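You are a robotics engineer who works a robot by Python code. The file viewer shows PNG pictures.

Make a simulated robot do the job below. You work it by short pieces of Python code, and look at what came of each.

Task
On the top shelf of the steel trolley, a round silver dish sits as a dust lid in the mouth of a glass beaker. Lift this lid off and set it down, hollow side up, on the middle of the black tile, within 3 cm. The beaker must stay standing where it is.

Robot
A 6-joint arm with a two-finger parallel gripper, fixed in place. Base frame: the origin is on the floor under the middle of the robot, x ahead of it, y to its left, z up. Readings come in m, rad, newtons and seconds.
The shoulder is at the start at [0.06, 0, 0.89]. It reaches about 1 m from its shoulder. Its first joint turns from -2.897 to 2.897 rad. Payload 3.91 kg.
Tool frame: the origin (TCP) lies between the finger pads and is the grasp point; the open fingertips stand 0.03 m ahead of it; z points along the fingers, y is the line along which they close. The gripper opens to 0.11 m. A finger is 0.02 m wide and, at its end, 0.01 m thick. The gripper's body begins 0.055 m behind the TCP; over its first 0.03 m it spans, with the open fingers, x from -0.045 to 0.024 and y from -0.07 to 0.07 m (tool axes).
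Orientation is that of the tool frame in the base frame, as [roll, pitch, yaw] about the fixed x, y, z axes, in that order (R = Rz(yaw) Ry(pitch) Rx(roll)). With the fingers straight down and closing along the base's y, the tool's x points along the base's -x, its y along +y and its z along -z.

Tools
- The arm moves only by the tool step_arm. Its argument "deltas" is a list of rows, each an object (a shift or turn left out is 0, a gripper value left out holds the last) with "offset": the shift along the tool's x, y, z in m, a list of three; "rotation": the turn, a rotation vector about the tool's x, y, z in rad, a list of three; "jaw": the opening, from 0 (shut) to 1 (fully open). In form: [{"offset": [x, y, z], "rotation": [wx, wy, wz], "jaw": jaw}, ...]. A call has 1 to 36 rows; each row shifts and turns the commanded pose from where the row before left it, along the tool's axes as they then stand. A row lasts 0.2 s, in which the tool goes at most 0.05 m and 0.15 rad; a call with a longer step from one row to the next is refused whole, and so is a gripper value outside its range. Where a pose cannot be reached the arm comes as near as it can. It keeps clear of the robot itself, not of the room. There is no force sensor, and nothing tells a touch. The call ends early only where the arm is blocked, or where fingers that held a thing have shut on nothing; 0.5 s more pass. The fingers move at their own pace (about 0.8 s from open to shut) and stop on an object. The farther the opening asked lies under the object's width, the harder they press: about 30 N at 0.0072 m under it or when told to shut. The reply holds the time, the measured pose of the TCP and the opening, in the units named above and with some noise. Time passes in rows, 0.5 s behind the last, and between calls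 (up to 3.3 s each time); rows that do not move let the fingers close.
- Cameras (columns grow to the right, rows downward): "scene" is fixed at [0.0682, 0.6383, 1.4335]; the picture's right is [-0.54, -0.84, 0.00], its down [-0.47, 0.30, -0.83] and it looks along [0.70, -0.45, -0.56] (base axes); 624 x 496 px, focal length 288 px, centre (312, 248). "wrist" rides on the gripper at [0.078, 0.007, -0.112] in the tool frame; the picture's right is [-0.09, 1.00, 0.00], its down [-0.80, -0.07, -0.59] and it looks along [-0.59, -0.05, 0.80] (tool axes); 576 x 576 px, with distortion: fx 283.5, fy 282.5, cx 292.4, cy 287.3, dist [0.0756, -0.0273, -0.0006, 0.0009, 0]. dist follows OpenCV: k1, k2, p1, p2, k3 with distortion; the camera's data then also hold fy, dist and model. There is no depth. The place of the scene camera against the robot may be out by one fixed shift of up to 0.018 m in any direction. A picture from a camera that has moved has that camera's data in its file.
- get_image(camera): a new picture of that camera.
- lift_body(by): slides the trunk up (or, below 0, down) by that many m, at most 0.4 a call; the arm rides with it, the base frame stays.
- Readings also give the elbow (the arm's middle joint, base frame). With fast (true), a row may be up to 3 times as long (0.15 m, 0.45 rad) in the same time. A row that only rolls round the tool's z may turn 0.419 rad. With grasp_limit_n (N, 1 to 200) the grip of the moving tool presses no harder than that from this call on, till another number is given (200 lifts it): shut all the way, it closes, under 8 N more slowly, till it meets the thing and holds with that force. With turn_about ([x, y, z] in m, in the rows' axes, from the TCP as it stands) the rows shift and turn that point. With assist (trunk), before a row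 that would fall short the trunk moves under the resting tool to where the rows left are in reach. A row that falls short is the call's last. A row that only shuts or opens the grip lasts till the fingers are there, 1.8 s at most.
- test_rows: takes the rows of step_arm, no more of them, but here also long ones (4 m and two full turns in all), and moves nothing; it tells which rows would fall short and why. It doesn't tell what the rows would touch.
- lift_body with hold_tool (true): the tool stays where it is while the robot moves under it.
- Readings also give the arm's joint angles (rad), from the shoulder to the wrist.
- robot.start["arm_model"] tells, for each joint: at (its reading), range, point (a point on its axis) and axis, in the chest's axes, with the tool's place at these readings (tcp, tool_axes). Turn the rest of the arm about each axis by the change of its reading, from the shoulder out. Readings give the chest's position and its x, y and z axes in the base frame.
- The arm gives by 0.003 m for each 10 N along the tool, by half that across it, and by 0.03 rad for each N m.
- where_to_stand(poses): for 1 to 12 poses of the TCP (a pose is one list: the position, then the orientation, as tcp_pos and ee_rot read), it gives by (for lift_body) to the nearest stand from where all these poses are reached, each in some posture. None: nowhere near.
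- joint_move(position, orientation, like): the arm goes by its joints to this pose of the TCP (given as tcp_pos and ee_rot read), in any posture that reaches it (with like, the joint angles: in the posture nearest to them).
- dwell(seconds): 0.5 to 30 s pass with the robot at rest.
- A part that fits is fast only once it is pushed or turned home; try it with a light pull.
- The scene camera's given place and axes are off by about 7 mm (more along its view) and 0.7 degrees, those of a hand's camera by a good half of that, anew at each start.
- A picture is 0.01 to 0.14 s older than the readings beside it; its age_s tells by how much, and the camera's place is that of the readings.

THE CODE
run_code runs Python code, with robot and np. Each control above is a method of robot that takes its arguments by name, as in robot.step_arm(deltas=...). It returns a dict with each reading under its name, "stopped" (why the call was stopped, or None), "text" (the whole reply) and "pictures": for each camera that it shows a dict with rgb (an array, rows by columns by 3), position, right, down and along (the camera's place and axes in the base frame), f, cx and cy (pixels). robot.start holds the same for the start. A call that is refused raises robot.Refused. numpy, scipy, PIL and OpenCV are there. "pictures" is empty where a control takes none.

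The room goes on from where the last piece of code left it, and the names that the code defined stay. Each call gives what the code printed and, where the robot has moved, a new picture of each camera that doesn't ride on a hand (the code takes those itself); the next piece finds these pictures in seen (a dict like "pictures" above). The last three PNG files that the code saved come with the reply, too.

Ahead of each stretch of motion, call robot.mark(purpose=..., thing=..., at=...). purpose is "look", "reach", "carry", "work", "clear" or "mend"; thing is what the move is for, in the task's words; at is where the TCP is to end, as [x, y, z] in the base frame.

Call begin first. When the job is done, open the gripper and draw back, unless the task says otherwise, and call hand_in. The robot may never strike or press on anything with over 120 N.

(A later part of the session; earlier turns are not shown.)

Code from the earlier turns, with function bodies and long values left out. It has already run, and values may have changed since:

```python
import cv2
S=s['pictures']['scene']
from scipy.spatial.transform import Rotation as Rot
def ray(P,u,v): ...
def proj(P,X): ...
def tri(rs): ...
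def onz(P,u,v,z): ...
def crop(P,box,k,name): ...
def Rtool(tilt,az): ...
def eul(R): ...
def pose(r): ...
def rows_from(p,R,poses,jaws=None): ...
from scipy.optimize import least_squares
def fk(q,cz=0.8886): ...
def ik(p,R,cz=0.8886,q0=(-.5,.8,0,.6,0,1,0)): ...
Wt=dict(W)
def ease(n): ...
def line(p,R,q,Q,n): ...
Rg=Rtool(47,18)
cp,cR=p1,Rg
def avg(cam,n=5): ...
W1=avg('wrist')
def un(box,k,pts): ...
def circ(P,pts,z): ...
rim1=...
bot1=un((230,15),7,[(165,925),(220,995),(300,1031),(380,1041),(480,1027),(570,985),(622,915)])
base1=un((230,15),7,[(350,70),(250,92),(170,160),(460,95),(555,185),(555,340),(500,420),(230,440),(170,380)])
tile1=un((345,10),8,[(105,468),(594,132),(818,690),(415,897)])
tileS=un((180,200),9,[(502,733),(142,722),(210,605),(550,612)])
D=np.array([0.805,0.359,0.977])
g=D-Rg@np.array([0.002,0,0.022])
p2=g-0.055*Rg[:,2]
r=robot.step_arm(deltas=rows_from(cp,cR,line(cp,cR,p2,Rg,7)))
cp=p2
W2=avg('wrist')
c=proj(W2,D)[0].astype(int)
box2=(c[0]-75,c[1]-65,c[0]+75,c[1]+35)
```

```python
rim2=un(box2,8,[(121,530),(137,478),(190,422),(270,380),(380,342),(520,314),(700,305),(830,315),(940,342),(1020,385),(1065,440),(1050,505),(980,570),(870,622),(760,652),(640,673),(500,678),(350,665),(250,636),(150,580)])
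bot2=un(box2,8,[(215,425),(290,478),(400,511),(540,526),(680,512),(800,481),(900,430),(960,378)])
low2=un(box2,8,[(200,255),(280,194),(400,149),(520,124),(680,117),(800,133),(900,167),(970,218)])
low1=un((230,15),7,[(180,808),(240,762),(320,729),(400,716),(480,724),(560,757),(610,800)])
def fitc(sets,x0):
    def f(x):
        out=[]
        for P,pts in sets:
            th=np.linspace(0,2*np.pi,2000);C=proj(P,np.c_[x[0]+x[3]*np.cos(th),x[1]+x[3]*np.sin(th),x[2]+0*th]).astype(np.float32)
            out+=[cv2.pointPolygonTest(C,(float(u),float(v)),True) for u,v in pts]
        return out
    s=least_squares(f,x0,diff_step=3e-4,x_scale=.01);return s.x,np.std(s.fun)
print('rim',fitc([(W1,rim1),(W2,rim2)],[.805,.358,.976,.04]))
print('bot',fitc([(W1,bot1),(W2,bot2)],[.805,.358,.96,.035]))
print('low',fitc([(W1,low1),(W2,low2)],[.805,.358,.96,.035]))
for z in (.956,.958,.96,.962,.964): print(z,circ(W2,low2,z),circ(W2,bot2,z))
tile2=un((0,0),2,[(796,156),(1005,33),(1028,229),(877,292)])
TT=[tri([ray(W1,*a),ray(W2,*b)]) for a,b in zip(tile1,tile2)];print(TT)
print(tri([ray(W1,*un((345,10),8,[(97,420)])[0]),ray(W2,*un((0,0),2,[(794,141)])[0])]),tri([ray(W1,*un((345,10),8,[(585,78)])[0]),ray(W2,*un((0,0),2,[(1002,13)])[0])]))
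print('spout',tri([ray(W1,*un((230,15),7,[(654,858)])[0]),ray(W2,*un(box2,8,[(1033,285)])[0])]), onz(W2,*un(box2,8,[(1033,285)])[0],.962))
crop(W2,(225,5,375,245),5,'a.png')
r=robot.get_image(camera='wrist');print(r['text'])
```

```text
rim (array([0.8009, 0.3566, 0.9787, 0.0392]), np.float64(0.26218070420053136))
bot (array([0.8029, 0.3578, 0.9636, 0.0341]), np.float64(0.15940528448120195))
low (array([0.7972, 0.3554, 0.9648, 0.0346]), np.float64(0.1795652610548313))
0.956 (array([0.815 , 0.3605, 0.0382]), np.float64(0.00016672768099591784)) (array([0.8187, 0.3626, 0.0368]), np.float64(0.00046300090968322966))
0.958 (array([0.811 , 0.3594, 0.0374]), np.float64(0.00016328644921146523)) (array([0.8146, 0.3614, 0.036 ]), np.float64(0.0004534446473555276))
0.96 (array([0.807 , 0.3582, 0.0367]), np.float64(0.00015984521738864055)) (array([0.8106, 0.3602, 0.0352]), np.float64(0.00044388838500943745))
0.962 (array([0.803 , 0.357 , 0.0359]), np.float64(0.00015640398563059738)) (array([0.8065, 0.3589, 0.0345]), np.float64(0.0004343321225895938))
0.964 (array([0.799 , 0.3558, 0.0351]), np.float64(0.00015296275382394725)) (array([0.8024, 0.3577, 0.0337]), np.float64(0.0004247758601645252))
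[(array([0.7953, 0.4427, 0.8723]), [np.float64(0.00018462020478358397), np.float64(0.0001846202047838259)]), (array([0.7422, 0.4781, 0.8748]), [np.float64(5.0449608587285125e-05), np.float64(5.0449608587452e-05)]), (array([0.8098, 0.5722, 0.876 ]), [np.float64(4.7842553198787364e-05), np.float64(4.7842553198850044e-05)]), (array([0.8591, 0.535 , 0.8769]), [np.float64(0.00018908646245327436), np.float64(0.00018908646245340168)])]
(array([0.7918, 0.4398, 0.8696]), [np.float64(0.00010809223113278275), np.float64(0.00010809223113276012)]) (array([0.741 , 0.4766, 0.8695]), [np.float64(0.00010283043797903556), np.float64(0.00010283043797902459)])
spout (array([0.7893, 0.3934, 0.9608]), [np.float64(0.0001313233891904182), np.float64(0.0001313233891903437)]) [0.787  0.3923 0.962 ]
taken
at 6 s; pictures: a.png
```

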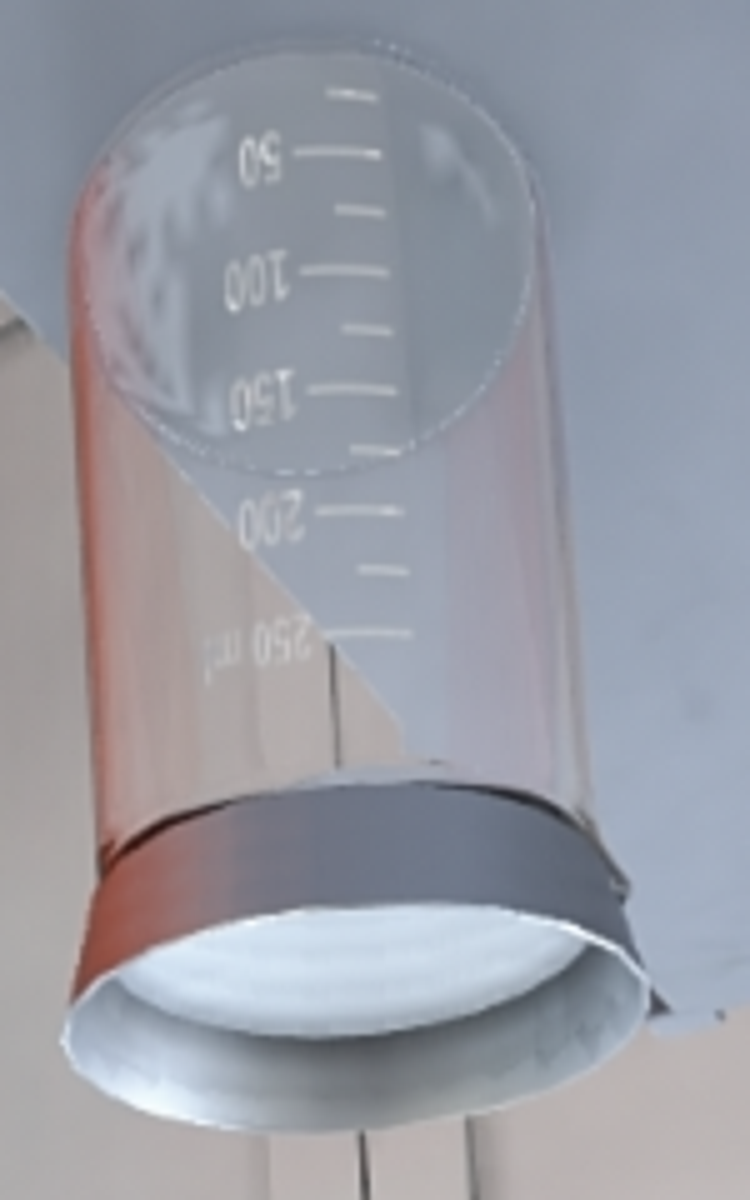

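```python
def toolpose(P):
    A=np.stack([P['right'],P['down'],P['along']],1);B=np.stack([Wt['right'],Wt['down'],Wt['along']],1)
    R=Rot.from_matrix(A@B.T).as_matrix();return P['position']-R@Wt['position'],R
cp,cR=toolpose(W2);print(cp,eul(cR))
D=np.array([0.801,0.3567,0.9787]);hold=np.array([0.0053,-0.002,0.0252])
g=D-Rg@hold;print(g)
TC=np.array([0.8016,0.507,0.875])
pl=TC+[0,0,.0155]-Rg@hold
print(robot.test_rows(deltas=rows_from(cp,cR,[(g,Rg),(g+[0,0,.035],Rg),(np.r_[pl[0],pl[1]-.03,g[2]+.03],Rg),(pl+[0,0,.08],Rg),(pl,Rg)]))['text'])
robot.mark(purpose='reach',thing='round silver dish (lid) on the beaker',at=list(map(float,g)))
r=robot.step_arm(deltas=rows_from(cp,cR,line(cp,cR,g,Rg,6),[.97,.94,.91,.88,None,None]));print(r['text'])
W3=avg('wrist');print(toolpose(W3)[0])
box3=(170,190,420,320);crop(W3,box3,5,'a.png');crop(W3,(0,0,576,576),2,'w3.png')
```

```text
[0.7538 0.3395 1.0339] [np.float64(3.141235223501995), np.float64(0.8151849336018886), np.float64(-2.828874367572553)]
[0.7863 0.354  0.9998]
every row is in reach
time_s: 7.4
tcp_pos: [0.7855, 0.3554, 0.9955]
ee_rot: [-3.14, 0.826, -2.828]
grip_width: 0.0968
joint angles: [-0.583, 0.876, 0.0, 0.796, -0.316, 0.686, 0.433]
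elbow: [0.3055, 0.1644, 1.2009]
joints allow a turn about the tool's z of: [2.443, -3.316]
trunk travel left (down, up): [-0.305, 0.235]
chest position: [0.0006, 0.0007, 0.8896]
chest axes: [[1.0, 0.0, -0.0016], [0.0, 1.0, -0.0013], [0.0016, 0.0013, 1.0]]
[0.7858 0.3566 0.9969]
at 7 s; pictures: scene, a.png, w3.png
```

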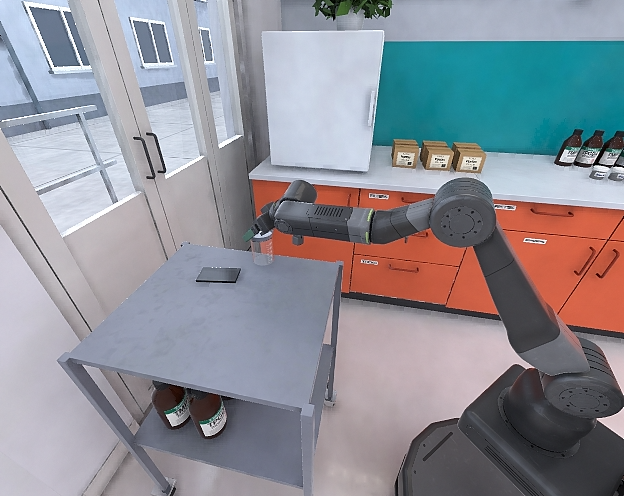

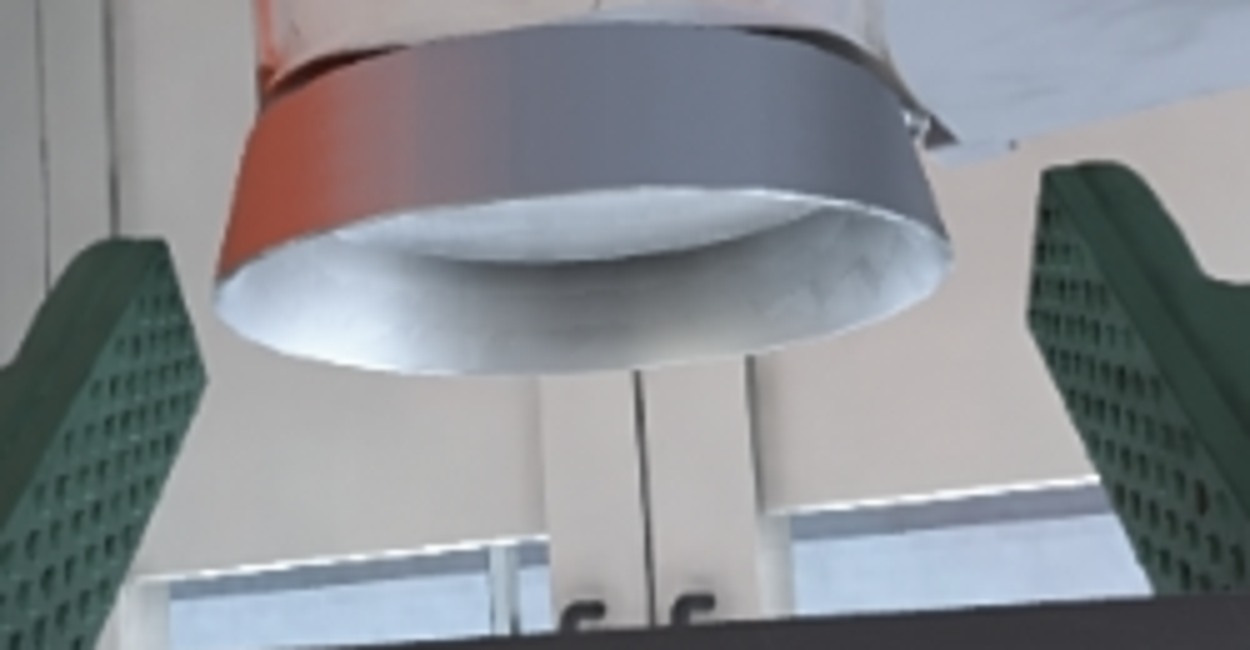

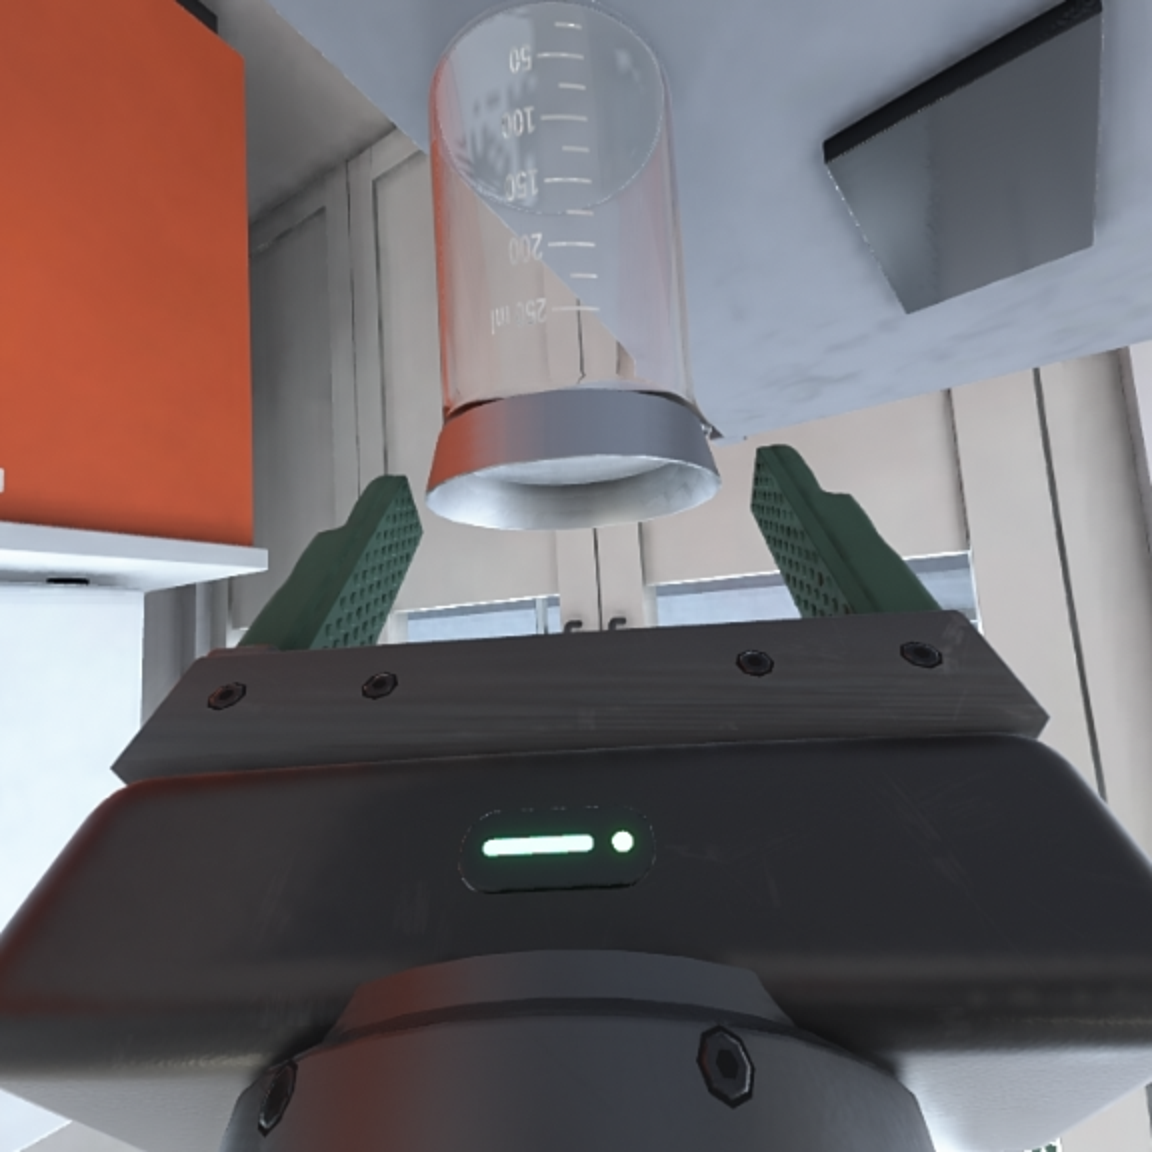

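```python
rim3=un(box3,5,[(214,300),(228,275),(300,238),(400,212),(520,194),(650,185),(770,188),(860,203),(925,224),(952,255),(925,292),(850,325),(750,351),(620,370),(480,376),(370,368),(280,348),(230,322)])
x,sd=fitc([(W1,rim1),(W2,rim2),(W3,rim3)],[.801,.357,.978,.039]);print(x,sd)
print(fitc([(W2,rim2),(W3,rim3)],[.801,.357,.978,.039]))
p3,R3=toolpose(W3)
def fitr(P,pts,rad,x0):
    def f(x):
        th=np.linspace(0,2*np.pi,2000);C=proj(P,np.c_[x[0]+rad*np.cos(th),x[1]+rad*np.sin(th),x[2]+0*th]).astype(np.float32)
        return [cv2.pointPolygonTest(C,(float(u),float(v)),True) for u,v in pts]
    s=least_squares(f,x0,diff_step=3e-4,x_scale=.01);return s.x,np.std(s.fun)
for rad in(.039,.04):
    d3,sd=fitr(W3,rim3,rad,x[:3]);print(d3,sd,R3.T@(d3-p3))
for a in un(box3,5,[(165,240),(208,380),(1043,170),(1028,320)]):
    o,d=ray(Wt,*a);q=o+d*(.0327-o[2])/d[2];print(q,p3+R3@q)
```

```text
[0.8085 0.3592 0.975  0.0408] 0.7385346369161505
(array([0.814 , 0.3608, 0.9733, 0.0423]), np.float64(0.2717197144719563))
[0.8012 0.3577 0.9766] 0.27965127074389884 [ 0.0048 -0.0036  0.0247]
[0.805  0.3586 0.9757] 0.2796617335582477 [ 0.0029 -0.0039  0.0282]
[ 0.0123 -0.0504  0.0327] [0.8163 0.3134 0.9658]
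[-0.0062 -0.0505  0.0327] [0.8283 0.3172 0.9794]
[0.0121 0.0468 0.0327] [0.7866 0.4059 0.9658]
[-0.0066  0.0468  0.0327] [0.7986 0.4099 0.9795]
at 7 s; pictures: none, as the robot has not moved
```

```python
pts={'t0':[tile1[0],tile2[0],un((0,0),2,[(826,164)])[0]],'t1':[tile1[1],tile2[1],un((0,0),2,[(1102,11)])[0]],'t2':[tile1[2],tile2[2],un((0,0),2,[(1093,243)])[0]],'t3':[tile1[3],tile2[3],un((0,0),2,[(908,314)])[0]],
'h1':un((0,0),2,[(575,555),(580,606),(577,625)]),'h2':un((0,0),2,[(613,549),(622,602),(620,621)]),'c1':un((0,0),2,[(315,487),(287,533),(267,549)]),'c2':un((0,0),2,[(291,69),(265,68),(245,60)]),'c3':un((0,0),2,[(300,480),(273,528),(253,545)])}
Ws=[W1,W2,W3];rims=[rim1,rim2,rim3]
def adj(P,d):
    Q=dict(P);M=Rot.from_rotvec(d[:3]).as_matrix()
    for k in('right','down','along'):Q[k]=M@P[k]
    Q['position']=P['position']+d[3:];return Q
X0=np.array([tri([ray(P,*a) for P,a in zip(Ws,v)])[0] for v in pts.values()])
def f(x):
    d=x[:18].reshape(3,6);c=x[18:22];X=x[22:].reshape(-1,3);out=list((d/np.r_[[.005]*3,[.0008]*3]).ravel())
    for i in range(3):
        Q=adj(Ws[i],d[i]);out+=list(((proj(Q,X)-np.array([v[i] for v in pts.values()]))/.6).ravel())
        for u,v in rims[i]:
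            q=onz(Q,u,v,c[2]);e=np.linalg.norm(q[:2]-c[:2])-c[3]
            gx=np.linalg.norm(onz(Q,u+.1,v,c[2])[:2]-c[:2])-c[3]-e;gy=np.linalg.norm(onz(Q,u,v+.1,c[2])[:2]-c[:2])-c[3]-e
            out.append(e/(10*np.hypot(gx,gy))/.5)
    return np.array(out)
s=least_squares(f,np.r_[np.zeros(18),.803,.357,.977,.0395,X0.ravel()],x_scale='jac')
print(s.x[:18].reshape(3,6),s.x[18:22],s.x[22:34].reshape(4,3),s.x[22:34].reshape(4,3).mean(0),np.std(s.fun))
S3=avg('scene');crop(S3,(230,205,300,275),14,'a.png')
```

```text
[[ 0.0002 -0.0006  0.0013 -0.0004  0.      0.    ]
 [ 0.     -0.0016  0.0003  0.0002  0.0004 -0.0009]
 [ 0.0018  0.0007 -0.0006  0.0001 -0.0005  0.0009]] [0.804  0.3579 0.9769 0.0398] [[0.7948 0.4428 0.8726]
 [0.7428 0.4792 0.8738]
 [0.8124 0.576  0.8729]
 [0.8634 0.5392 0.8733]] [0.8033 0.5093 0.8732] 0.5007870112588075
at 7 s; pictures: a.png
```

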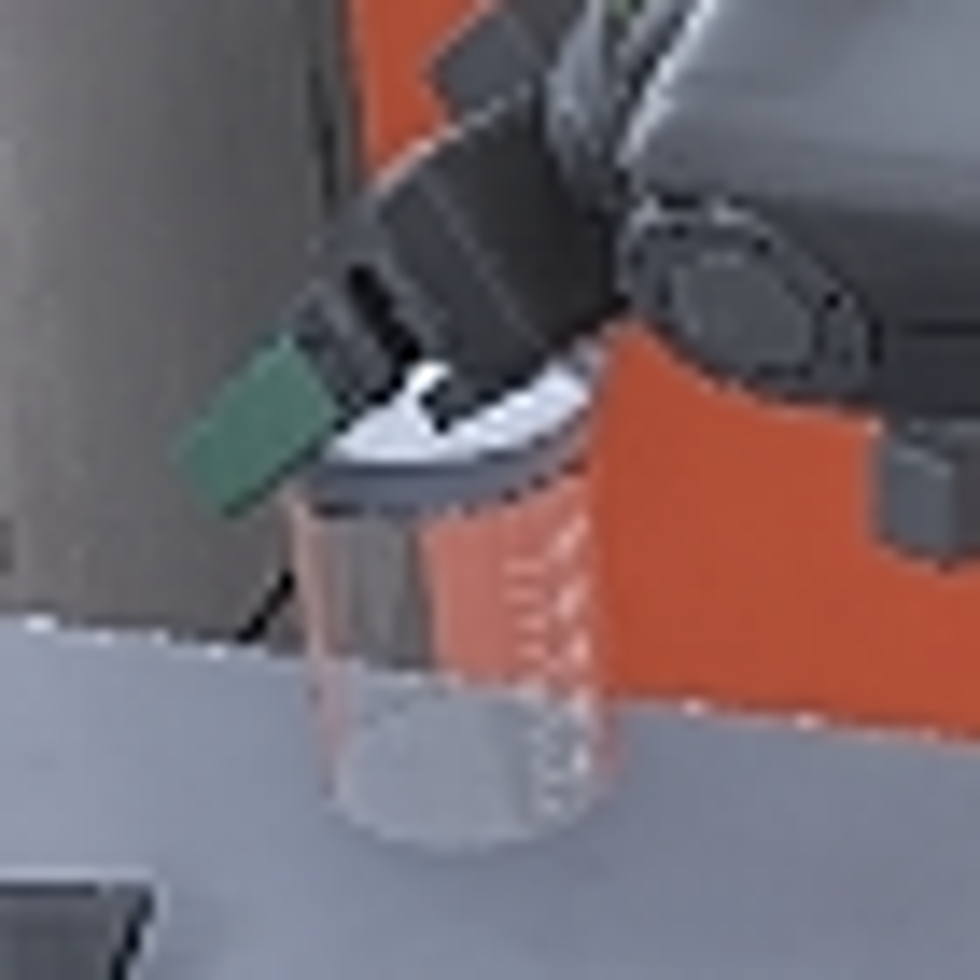

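```python
TC=np.array([0.8033,0.5093,0.8732])
cp,cR=p3,R3
hdir=np.array([np.cos(np.radians(18)),np.sin(np.radians(18)),0])
g2=cp-0.002*cR[:,1]+0.0025*hdir
robot.mark(purpose='reach',thing='round silver dish (lid) on the beaker',at=list(map(float,g2)))
r=robot.step_arm(deltas=rows_from(cp,cR,[(g2,cR)],[.82])+[{'jaw':0.0},{}],grasp_limit_n=6);print(r['text'])
cp=g2
W4=avg('wrist');print(toolpose(W4)[0])
crop(W4,box3,5,'a.png');crop(W4,(0,0,576,576),2,'w4.png')
```

```text
time_s: 9.5
tcp_pos: [0.787, 0.3544, 0.9967]
ee_rot: [3.141, 0.825, -2.829]
grip_width: 0.0796
joint angles: [-0.579, 0.88, 0.0, 0.785, -0.309, 0.689, 0.424]
elbow: [0.3128, 0.1627, 1.2025]
joints allow a turn about the tool's z of: [2.618, -3.316]
trunk travel left (down, up): [-0.305, 0.235]
chest position: [0.0005, 0.0007, 0.8896]
chest axes: [[1.0, 0.0, -0.0015], [0.0, 1.0, -0.0012], [0.0015, 0.0012, 1.0]]
[0.7888 0.3554 0.9977]
at 10 s; pictures: scene, a.png, w4.png
```

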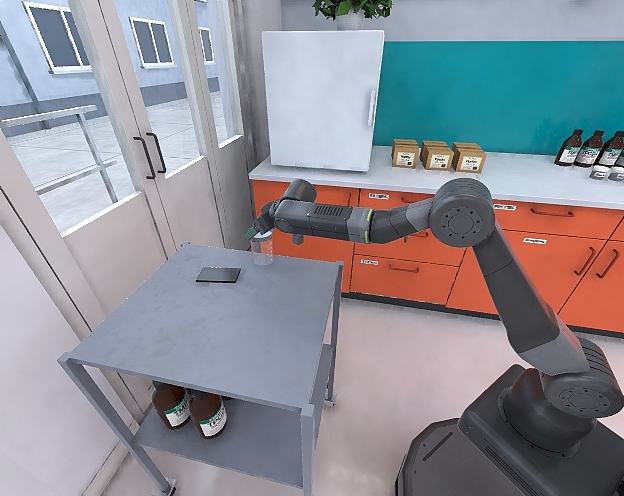

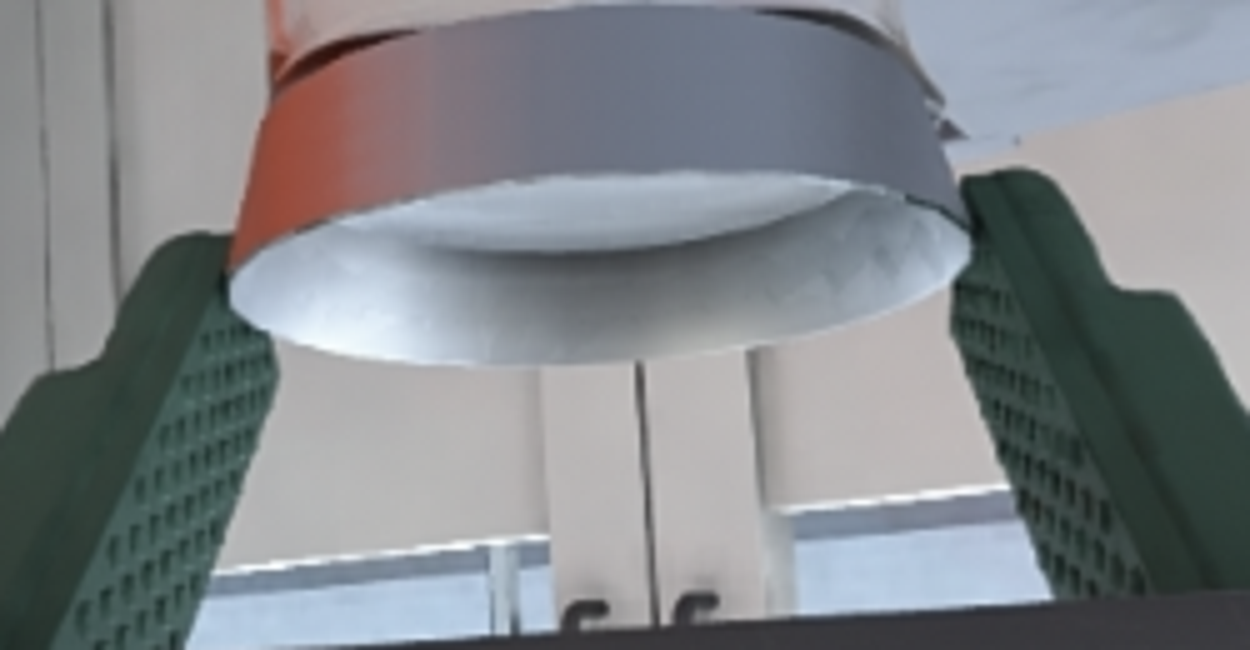

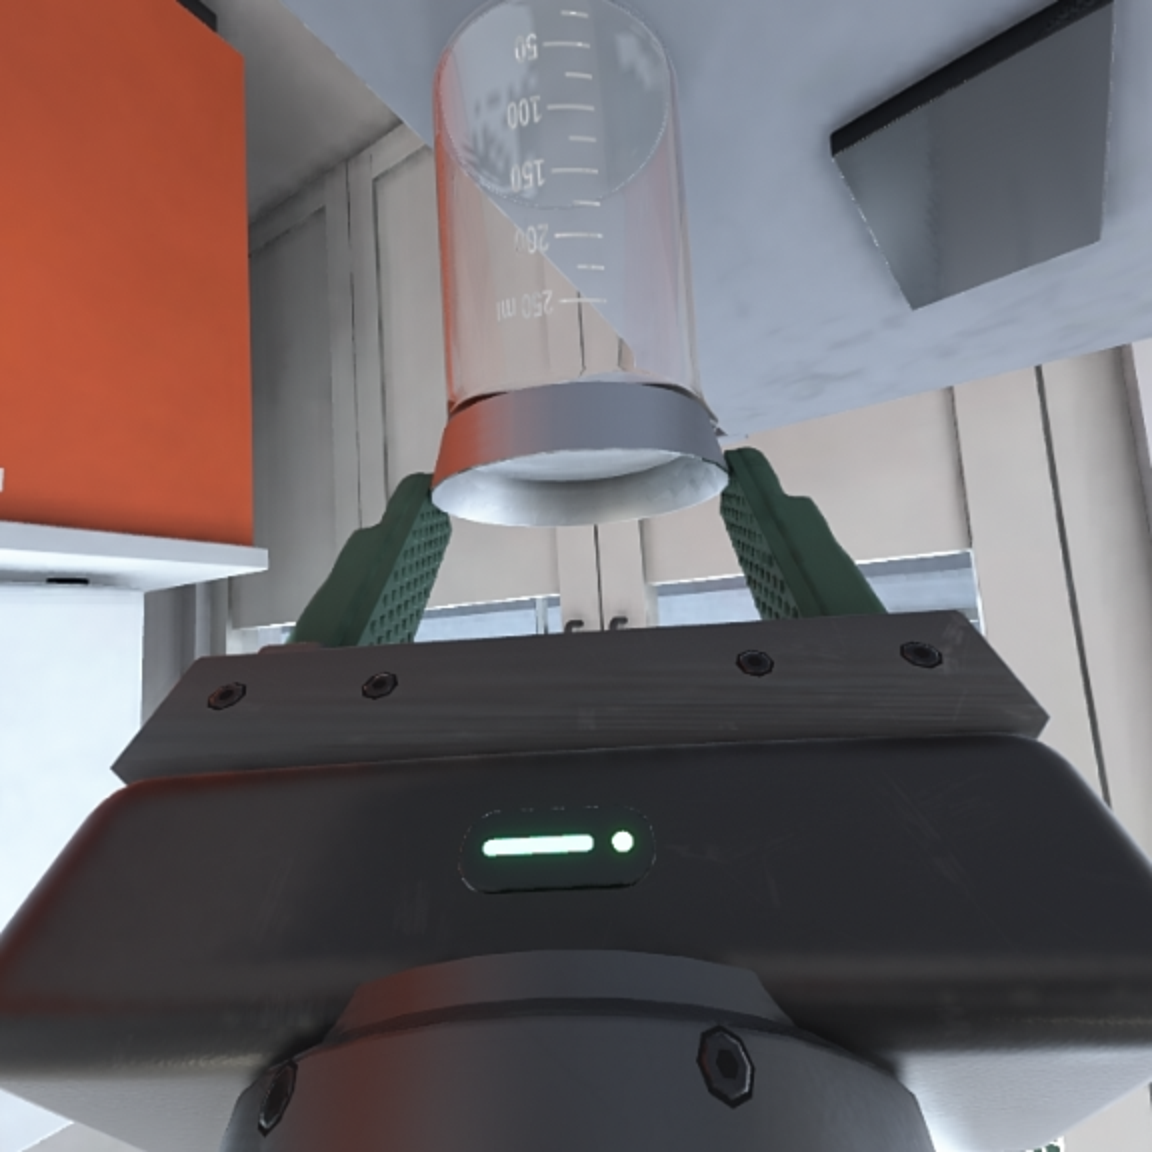

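```python
D=np.array([0.804,0.3579,0.9769])
pl=cp+(TC+[0,0,.0155]-D);print(pl)
robot.mark(purpose='carry',thing='round silver dish (lid) to the middle of the black tile',at=list(map(float,pl)))
up=cp+[0,0,.025]
r=robot.step_arm(deltas=rows_from(cp,cR,line(cp,cR,up,cR,4)));print(r['text'])
cp=up
W5=avg('wrist');print(toolpose(W5)[0])
crop(W5,(170,130,420,320),5,'a.png');crop(W5,(0,0,576,576),2,'w5.png')
```

```text
[0.7881 0.5069 0.9087]
time_s: 10.8
tcp_pos: [0.7874, 0.3544, 1.0233]
ee_rot: [3.141, 0.825, -2.829]
grip_width: 0.0796
joint angles: [-0.579, 0.867, 0.0, 0.731, -0.286, 0.754, 0.394]
elbow: [0.3075, 0.1641, 1.2084]
joints allow a turn about the tool's z of: [2.618, -3.316]
trunk travel left (down, up): [-0.305, 0.235]
chest position: [0.0005, 0.0007, 0.8895]
chest axes: [[1.0, 0.0, -0.0015], [0.0, 1.0, -0.0012], [0.0015, 0.0012, 1.0]]
[0.788  0.3543 1.0252]
at 11 s; pictures: scene, a.png, w5.png
```

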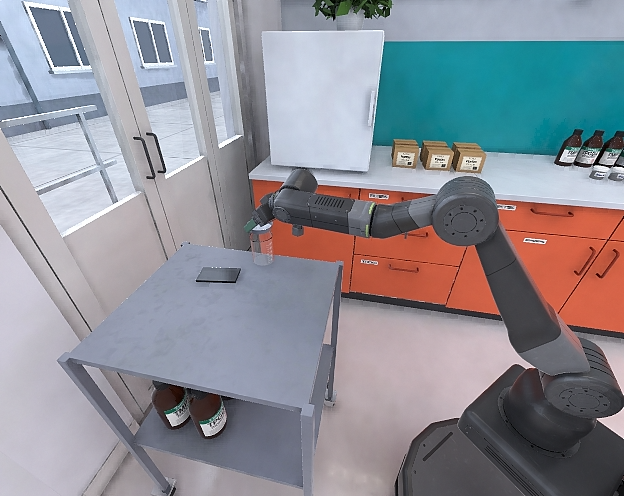

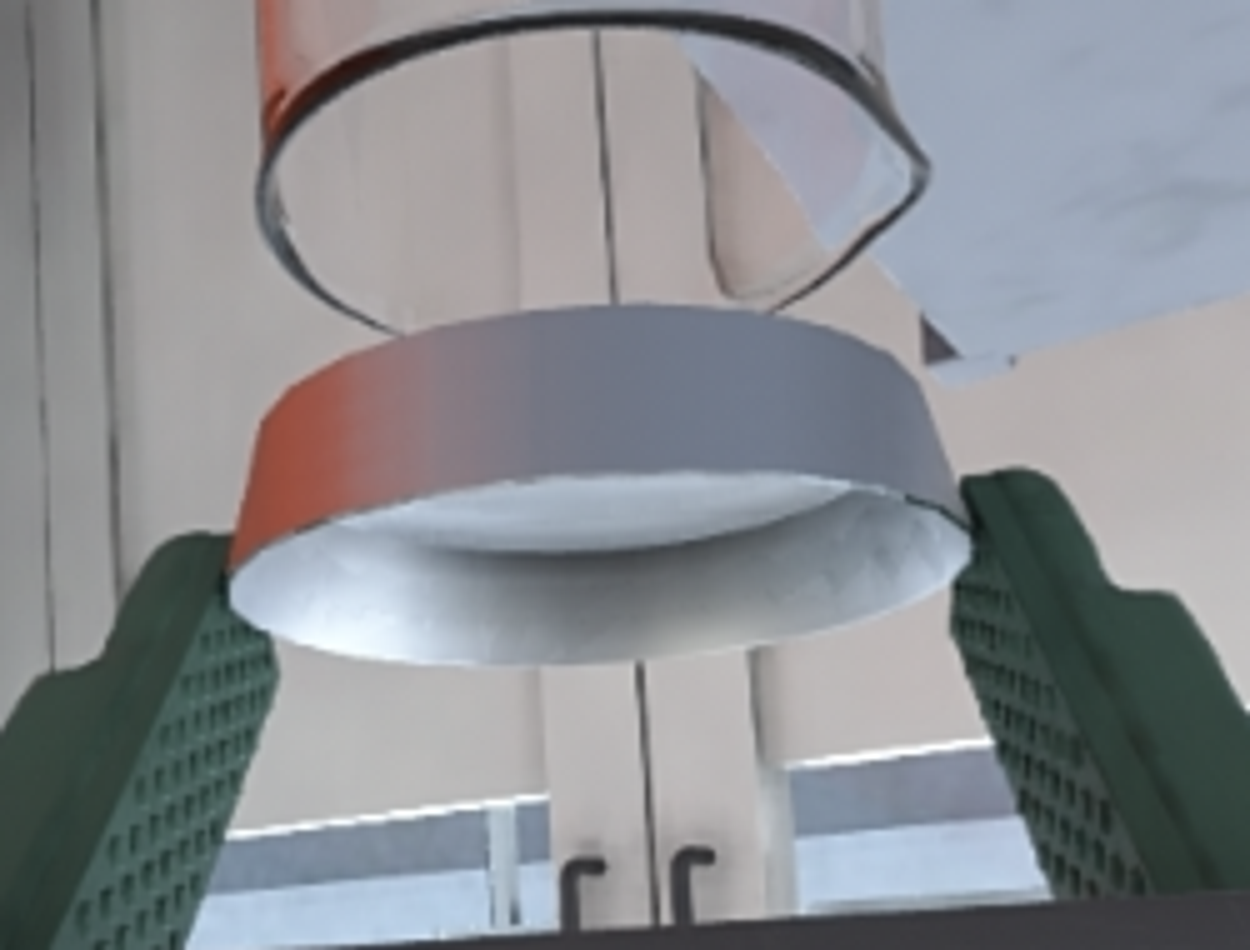

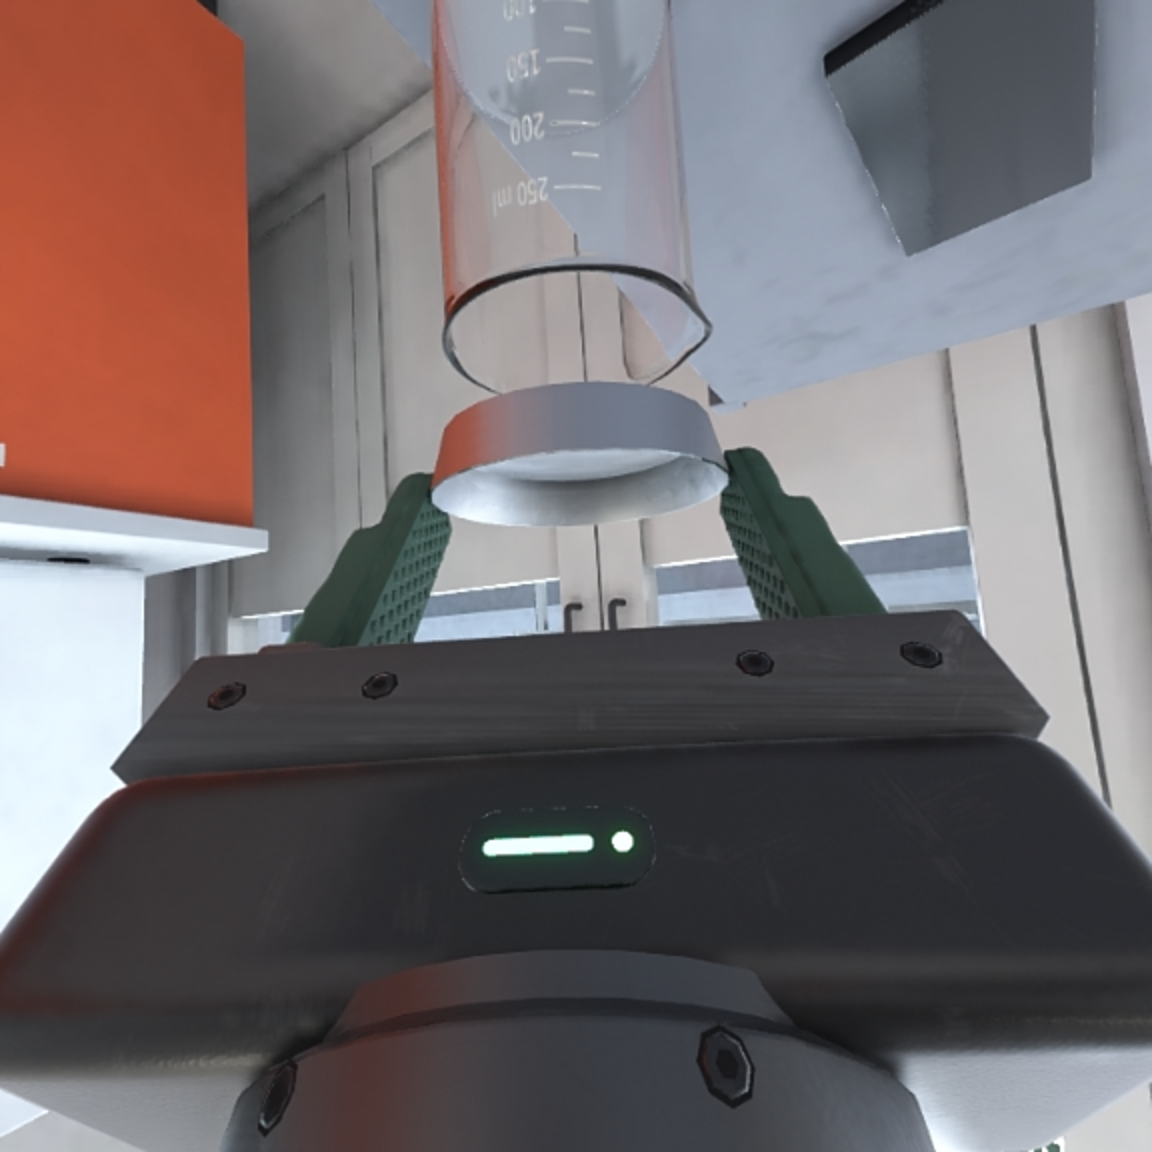

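```python
def bez(P,n):
    t=np.linspace(0,1,400)[:,None];C=(1-t)**3*P[0]+3*t*(1-t)**2*P[1]+3*t*t*(1-t)*P[2]+t**3*P[3]
    L=np.r_[0,np.cumsum(np.linalg.norm(np.diff(C,axis=0),axis=1))]
    return [np.array([np.interp(s*L[-1],L,C[:,k]) for k in range(3)]) for s in ease(n)]
end=pl+[0,0,.013]
path=bez([cp,cp+[0,.125,.004],pl+[0,0,.115],end],13)
print(np.array(path)-g2)
rows=rows_from(cp,cR,[(q,cR) for q in path])
t=robot.test_rows(deltas=rows)['text'];print(t)
if t.startswith('every'):
    r=robot.step_arm(deltas=rows);print(r['text']);cp=end
    W6=avg('wrist');print(toolpose(W6)[0],end)
    box6=(150,110,450,320);crop(W6,box6,4,'a.png');crop(W6,(0,0,576,576),2,'w6.png')
```

```text
[[-0.      0.0032  0.0251]
 [-0.      0.0128  0.0254]
 [-0.      0.028   0.0258]
 [-0.      0.0482  0.0261]
 [-0.0001  0.072   0.0256]
 [-0.0002  0.0979  0.0229]
 [-0.0004  0.1232  0.0143]
 [-0.0005  0.1408 -0.0046]
 [-0.0006  0.148  -0.0272]
 [-0.0007  0.1505 -0.0472]
 [-0.0007  0.1512 -0.0624]
 [-0.0007  0.1514 -0.072 ]
 [-0.0007  0.1514 -0.0752]]
every row is in reach
time_s: 13.8
tcp_pos: [0.7867, 0.5064, 0.9234]
ee_rot: [3.141, 0.825, -2.829]
grip_width: 0.0796
joint angles: [-0.747, 1.183, 0.0, 0.421, -0.442, 0.808, 0.62]
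elbow: [0.3382, 0.2563, 1.0985]
joints allow a turn about the tool's z of: [2.269, -3.491]
trunk travel left (down, up): [-0.305, 0.235]
chest position: [0.0019, 0.0013, 0.8902]
chest axes: [[1.0, 0.0, -0.0016], [0.0, 1.0, -0.0019], [0.0016, 0.0019, 1.0]]
[0.7872 0.5075 0.9241] [0.7881 0.5069 0.9217]
at 14 s; pictures: scene, a.png, w6.png
```

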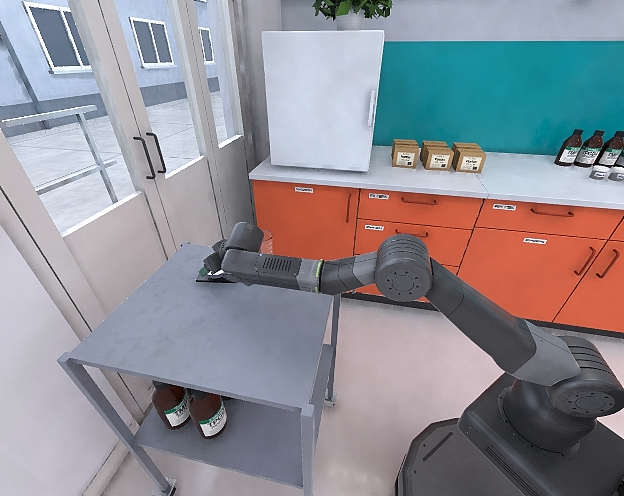

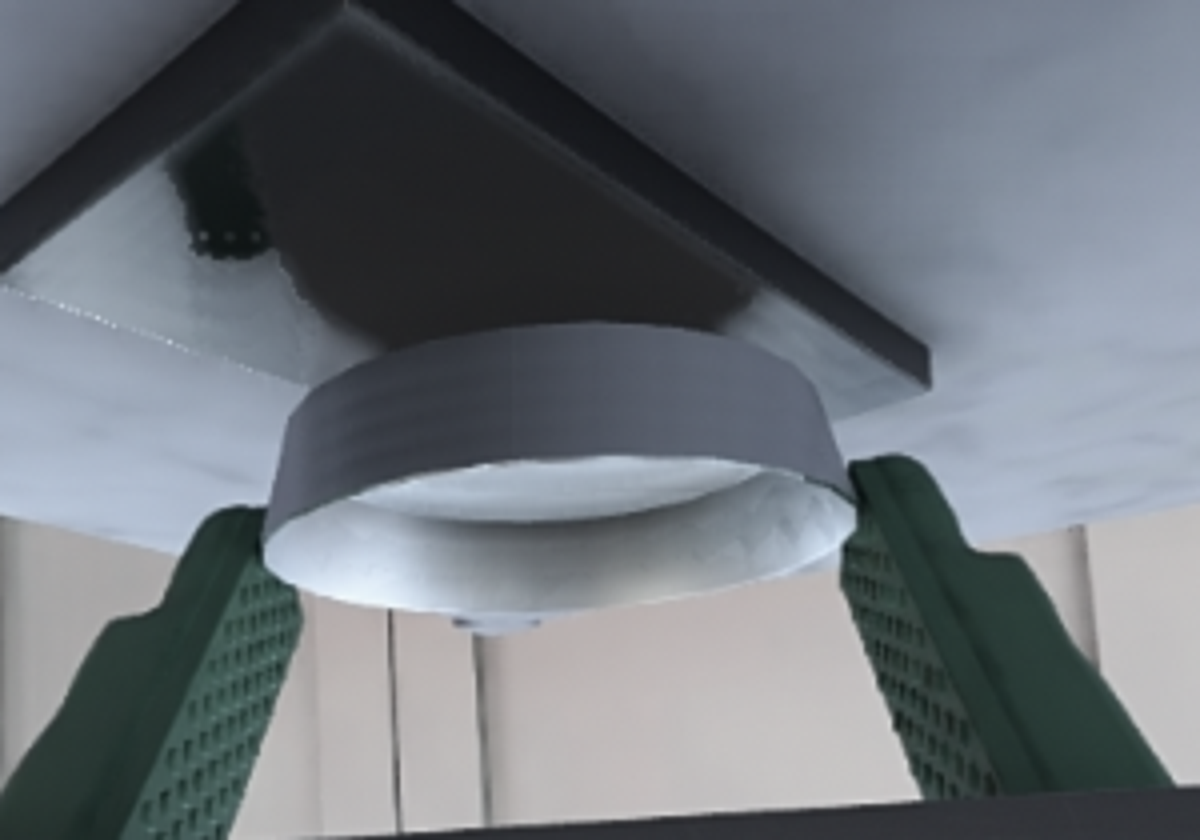

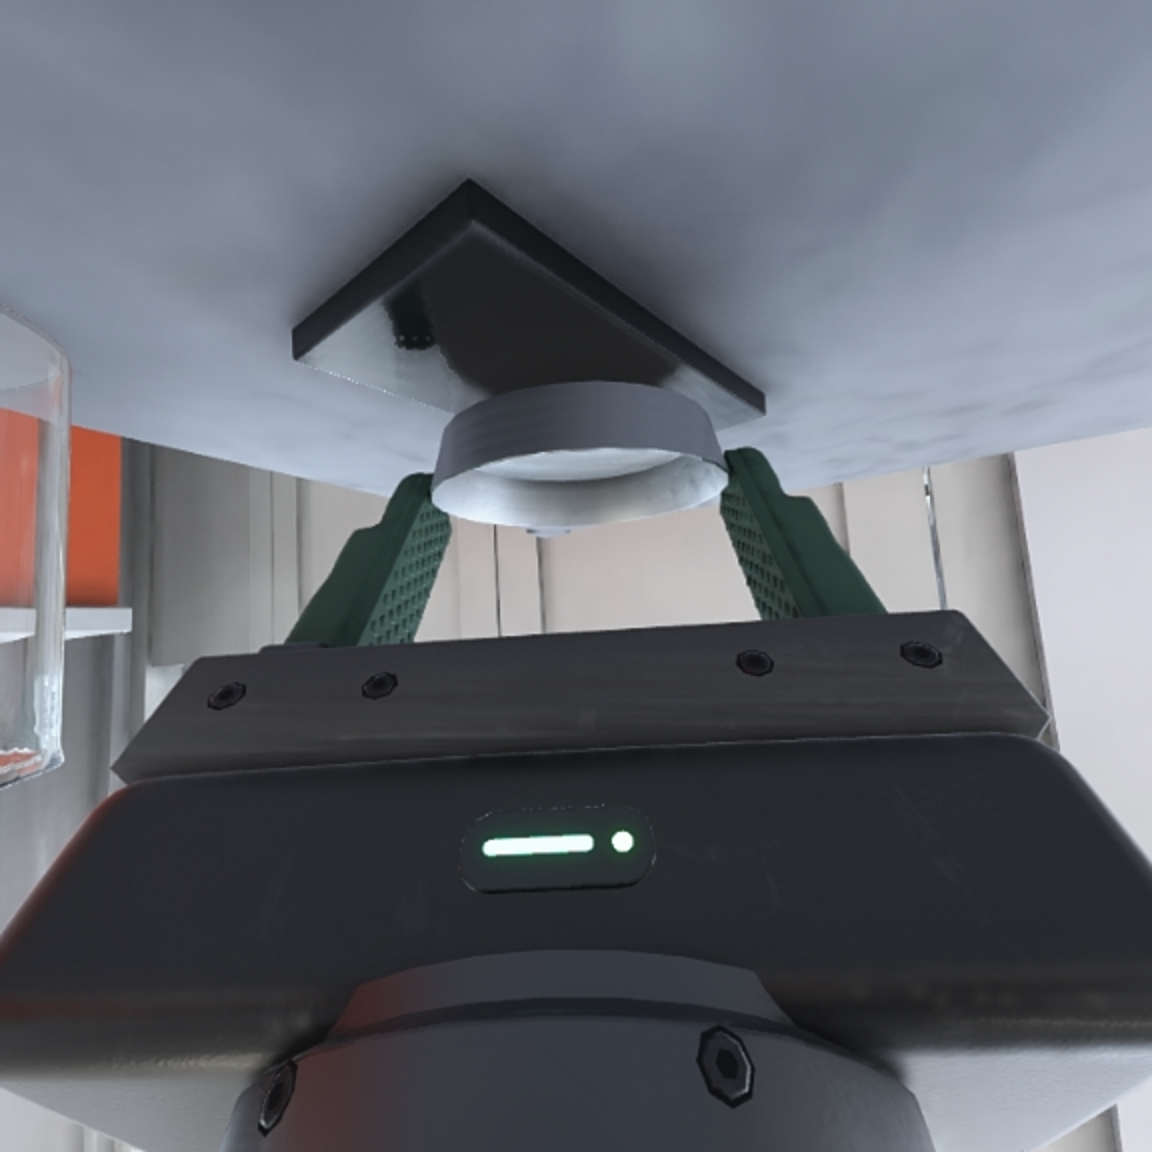

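```python
tile6=un((0,0),2,[(293,360),(472,221),(766,414)])
for k,a in zip(('t0','t1','t2'),tile6): print(tri([ray(P,*b) for P,b in zip(Ws,pts[k])]+[ray(W6,*a)]))
for z in(.871,.873,.875):
    T=np.array([onz(W6,*a,z) for a in tile6]);print(z,(T[0]+T[2])/2,np.linalg.norm(T[0]-T[1]),np.linalg.norm(T[2]-T[1]))
rim6=un(box6,4,[(264,555),(275,532),(320,508),(400,482),(500,462),(600,455),(700,456),(790,471),(840,492),(858,520),(840,548),(780,575),(700,595),(600,609),(500,612),(400,606),(320,592),(280,577)])
d6,sd=fitr(W6,rim6,.040,[.803,.509,.9]);print(d6,sd)
low6=un(box6,4,[(310,391),(380,355),(480,331),(600,321),(700,329),(780,357),(808,380)])
for h in(.014,.015,.016,.017):print(h,circ(W6,low6,d6[2]-h))
```

```text
(array([0.7939, 0.442 , 0.8732]), [np.float64(0.0005329111498315592), np.float64(0.00021214074862222095), np.float64(0.0005473555398902574), np.float64(0.00021166797306347424)])
(array([0.743 , 0.4794, 0.873 ]), [np.float64(0.00043811919740987853), np.float64(0.0004119195928014575), np.float64(0.00046628920005723797), np.float64(0.0003020194389111857)])
(array([0.8131, 0.5769, 0.8721]), [np.float64(0.0008822088490628064), np.float64(0.0007079138088032778), np.float64(0.0012352144099652483), np.float64(0.0006549523360673688)])
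0.871 [0.8072 0.5104 0.871 ] 0.06544006981558545 0.12291113067400256
0.873 [0.8029 0.5093 0.873 ] 0.06359148027277231 0.11943906483575382
0.875 [0.7985 0.5082 0.875 ] 0.0617428907299591 0.11596699899750519
[0.8042 0.5113 0.9023] 0.44722126892399194
0.014 (array([0.7976, 0.509 , 0.0345]), np.float64(0.0002316108592143873))
0.015 (array([0.8003, 0.5097, 0.0352]), np.float64(0.00023594008318359588))
0.016 (array([0.803 , 0.5105, 0.0358]), np.float64(0.00024026930704306587))
0.017 (array([0.8056, 0.5112, 0.0365]), np.float64(0.0002445985310745788))
at 14 s; pictures: none, as the robot has not moved
```

```python
dn=cp+[0,-.001,-.0138]
robot.mark(purpose='carry',thing='round silver dish (lid) to the middle of the black tile',at=list(map(float,dn)))
r=robot.step_arm(deltas=rows_from(cp,cR,line(cp,cR,dn,cR,4)));print(r['text']);cp=dn
W7=avg('wrist');print(toolpose(W7)[0])
box7=(130,120,430,300);crop(W7,box7,4,'a.png')
```

```text
time_s: 14.7
tcp_pos: [0.786, 0.5053, 0.9102]
ee_rot: [-3.141, 0.826, -2.828]
grip_width: 0.0796
joint angles: [-0.745, 1.182, 0.0, 0.466, -0.459, 0.768, 0.644]
elbow: [0.3397, 0.2547, 1.0981]
joints allow a turn about the tool's z of: [2.269, -3.665]
trunk travel left (down, up): [-0.305, 0.235]
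chest position: [0.0018, 0.0012, 0.8903]
chest axes: [[1.0, 0.0, -0.0015], [0.0, 1.0, -0.0018], [0.0015, 0.0018, 1.0]]
[0.7856 0.5062 0.9116]
at 15 s; pictures: scene, a.png
```

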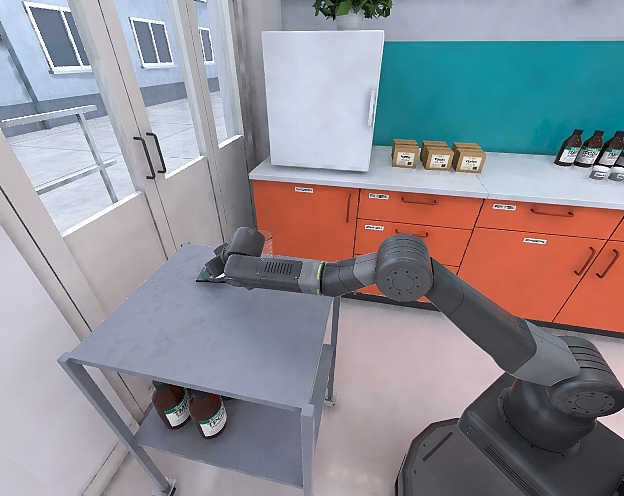

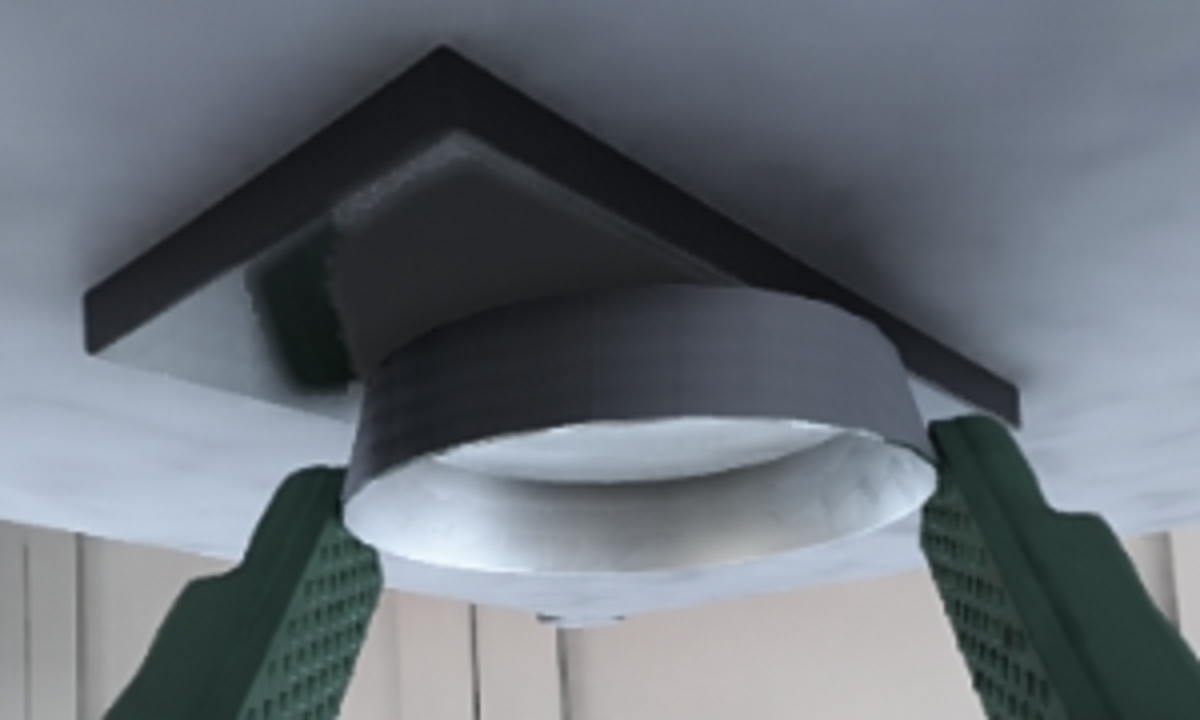

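```python
tile7=un(box7,4,[(88,354),(454,128),(1021,428)])
for z in(.871,.872,.873,.874,.875):
    T=np.array([onz(W7,*a,z) for a in tile7]);print(z,(T[0]+T[2])/2,np.linalg.norm(T[0]-T[1]),np.linalg.norm(T[2]-T[1]),circ(W7,low6,z))
print(fitr(W7,rim6,.040,[.803,.509,.89]))
```

```text
0.871 [0.8092 0.5113 0.871 ] 0.06637869049485583 0.12440097779377882 (array([0.8089, 0.5112, 0.0376]), np.float64(0.00023507138909287933))
0.872 [0.8065 0.5106 0.872 ] 0.06523620012489283 0.1222598249918205 (array([0.8062, 0.5105, 0.037 ]), np.float64(0.0002310254100303527))
0.873 [0.8038 0.5098 0.873 ] 0.0640937097549297 0.12011867218986218 (array([0.8035, 0.5097, 0.0363]), np.float64(0.00022697943086027322))
0.874 [0.8011 0.5091 0.874 ] 0.06295121938496662 0.11797751938790384 (array([0.8008, 0.509 , 0.0357]), np.float64(0.00022293345171833095))
0.875 [0.7984 0.5084 0.875 ] 0.06180872901500358 0.11583636658594552 (array([0.7981, 0.5083, 0.035 ]), np.float64(0.00021888747265715047))
(array([0.8025, 0.51  , 0.8898]), np.float64(0.46535892371694987))
at 15 s; pictures: none, as the robot has not moved
```

```python
back=cp-0.13*hdir+[0,0,.17]
robot.mark(purpose='clear',thing='round silver dish (lid) on the black tile',at=list(map(float,back)))
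path=bez([cp,cp+[0,0,.05]-0.015*hdir,back+0.05*cR[:,2],back],10)
rows=[{'jaw':0.92},{}]+rows_from(cp,cR,[(q,cR) for q in path],[1.0]+[None]*9)
t=robot.test_rows(deltas=rows)['text'];print(t)
if t.startswith('every'):
    r=robot.step_arm(deltas=rows);print(r['text']);cp=back
    W8=avg('wrist');crop(W8,(0,0,576,576),2,'w8.png')
    S8=avg('scene');crop(S8,(180,200,300,300),8,'s8.png')
```

```text
every row is in reach
time_s: 17.9
tcp_pos: [0.6628, 0.4631, 1.0803]
ee_rot: [-3.141, 0.825, -2.827]
grip_width: 0.1102
joint angles: [-0.829, 0.747, 0.0, 0.822, -0.49, 0.878, 0.695]
elbow: [0.2331, 0.1883, 1.2375]
joints allow a turn about the tool's z of: [2.269, -3.665]
trunk travel left (down, up): [-0.305, 0.235]
chest position: [0.0014, 0.001, 0.8902]
chest axes: [[1.0, 0.0, -0.001], [0.0, 1.0, -0.0015], [0.001, 0.0015, 1.0]]
at 18 s; pictures: scene, w8.png, s8.png
```

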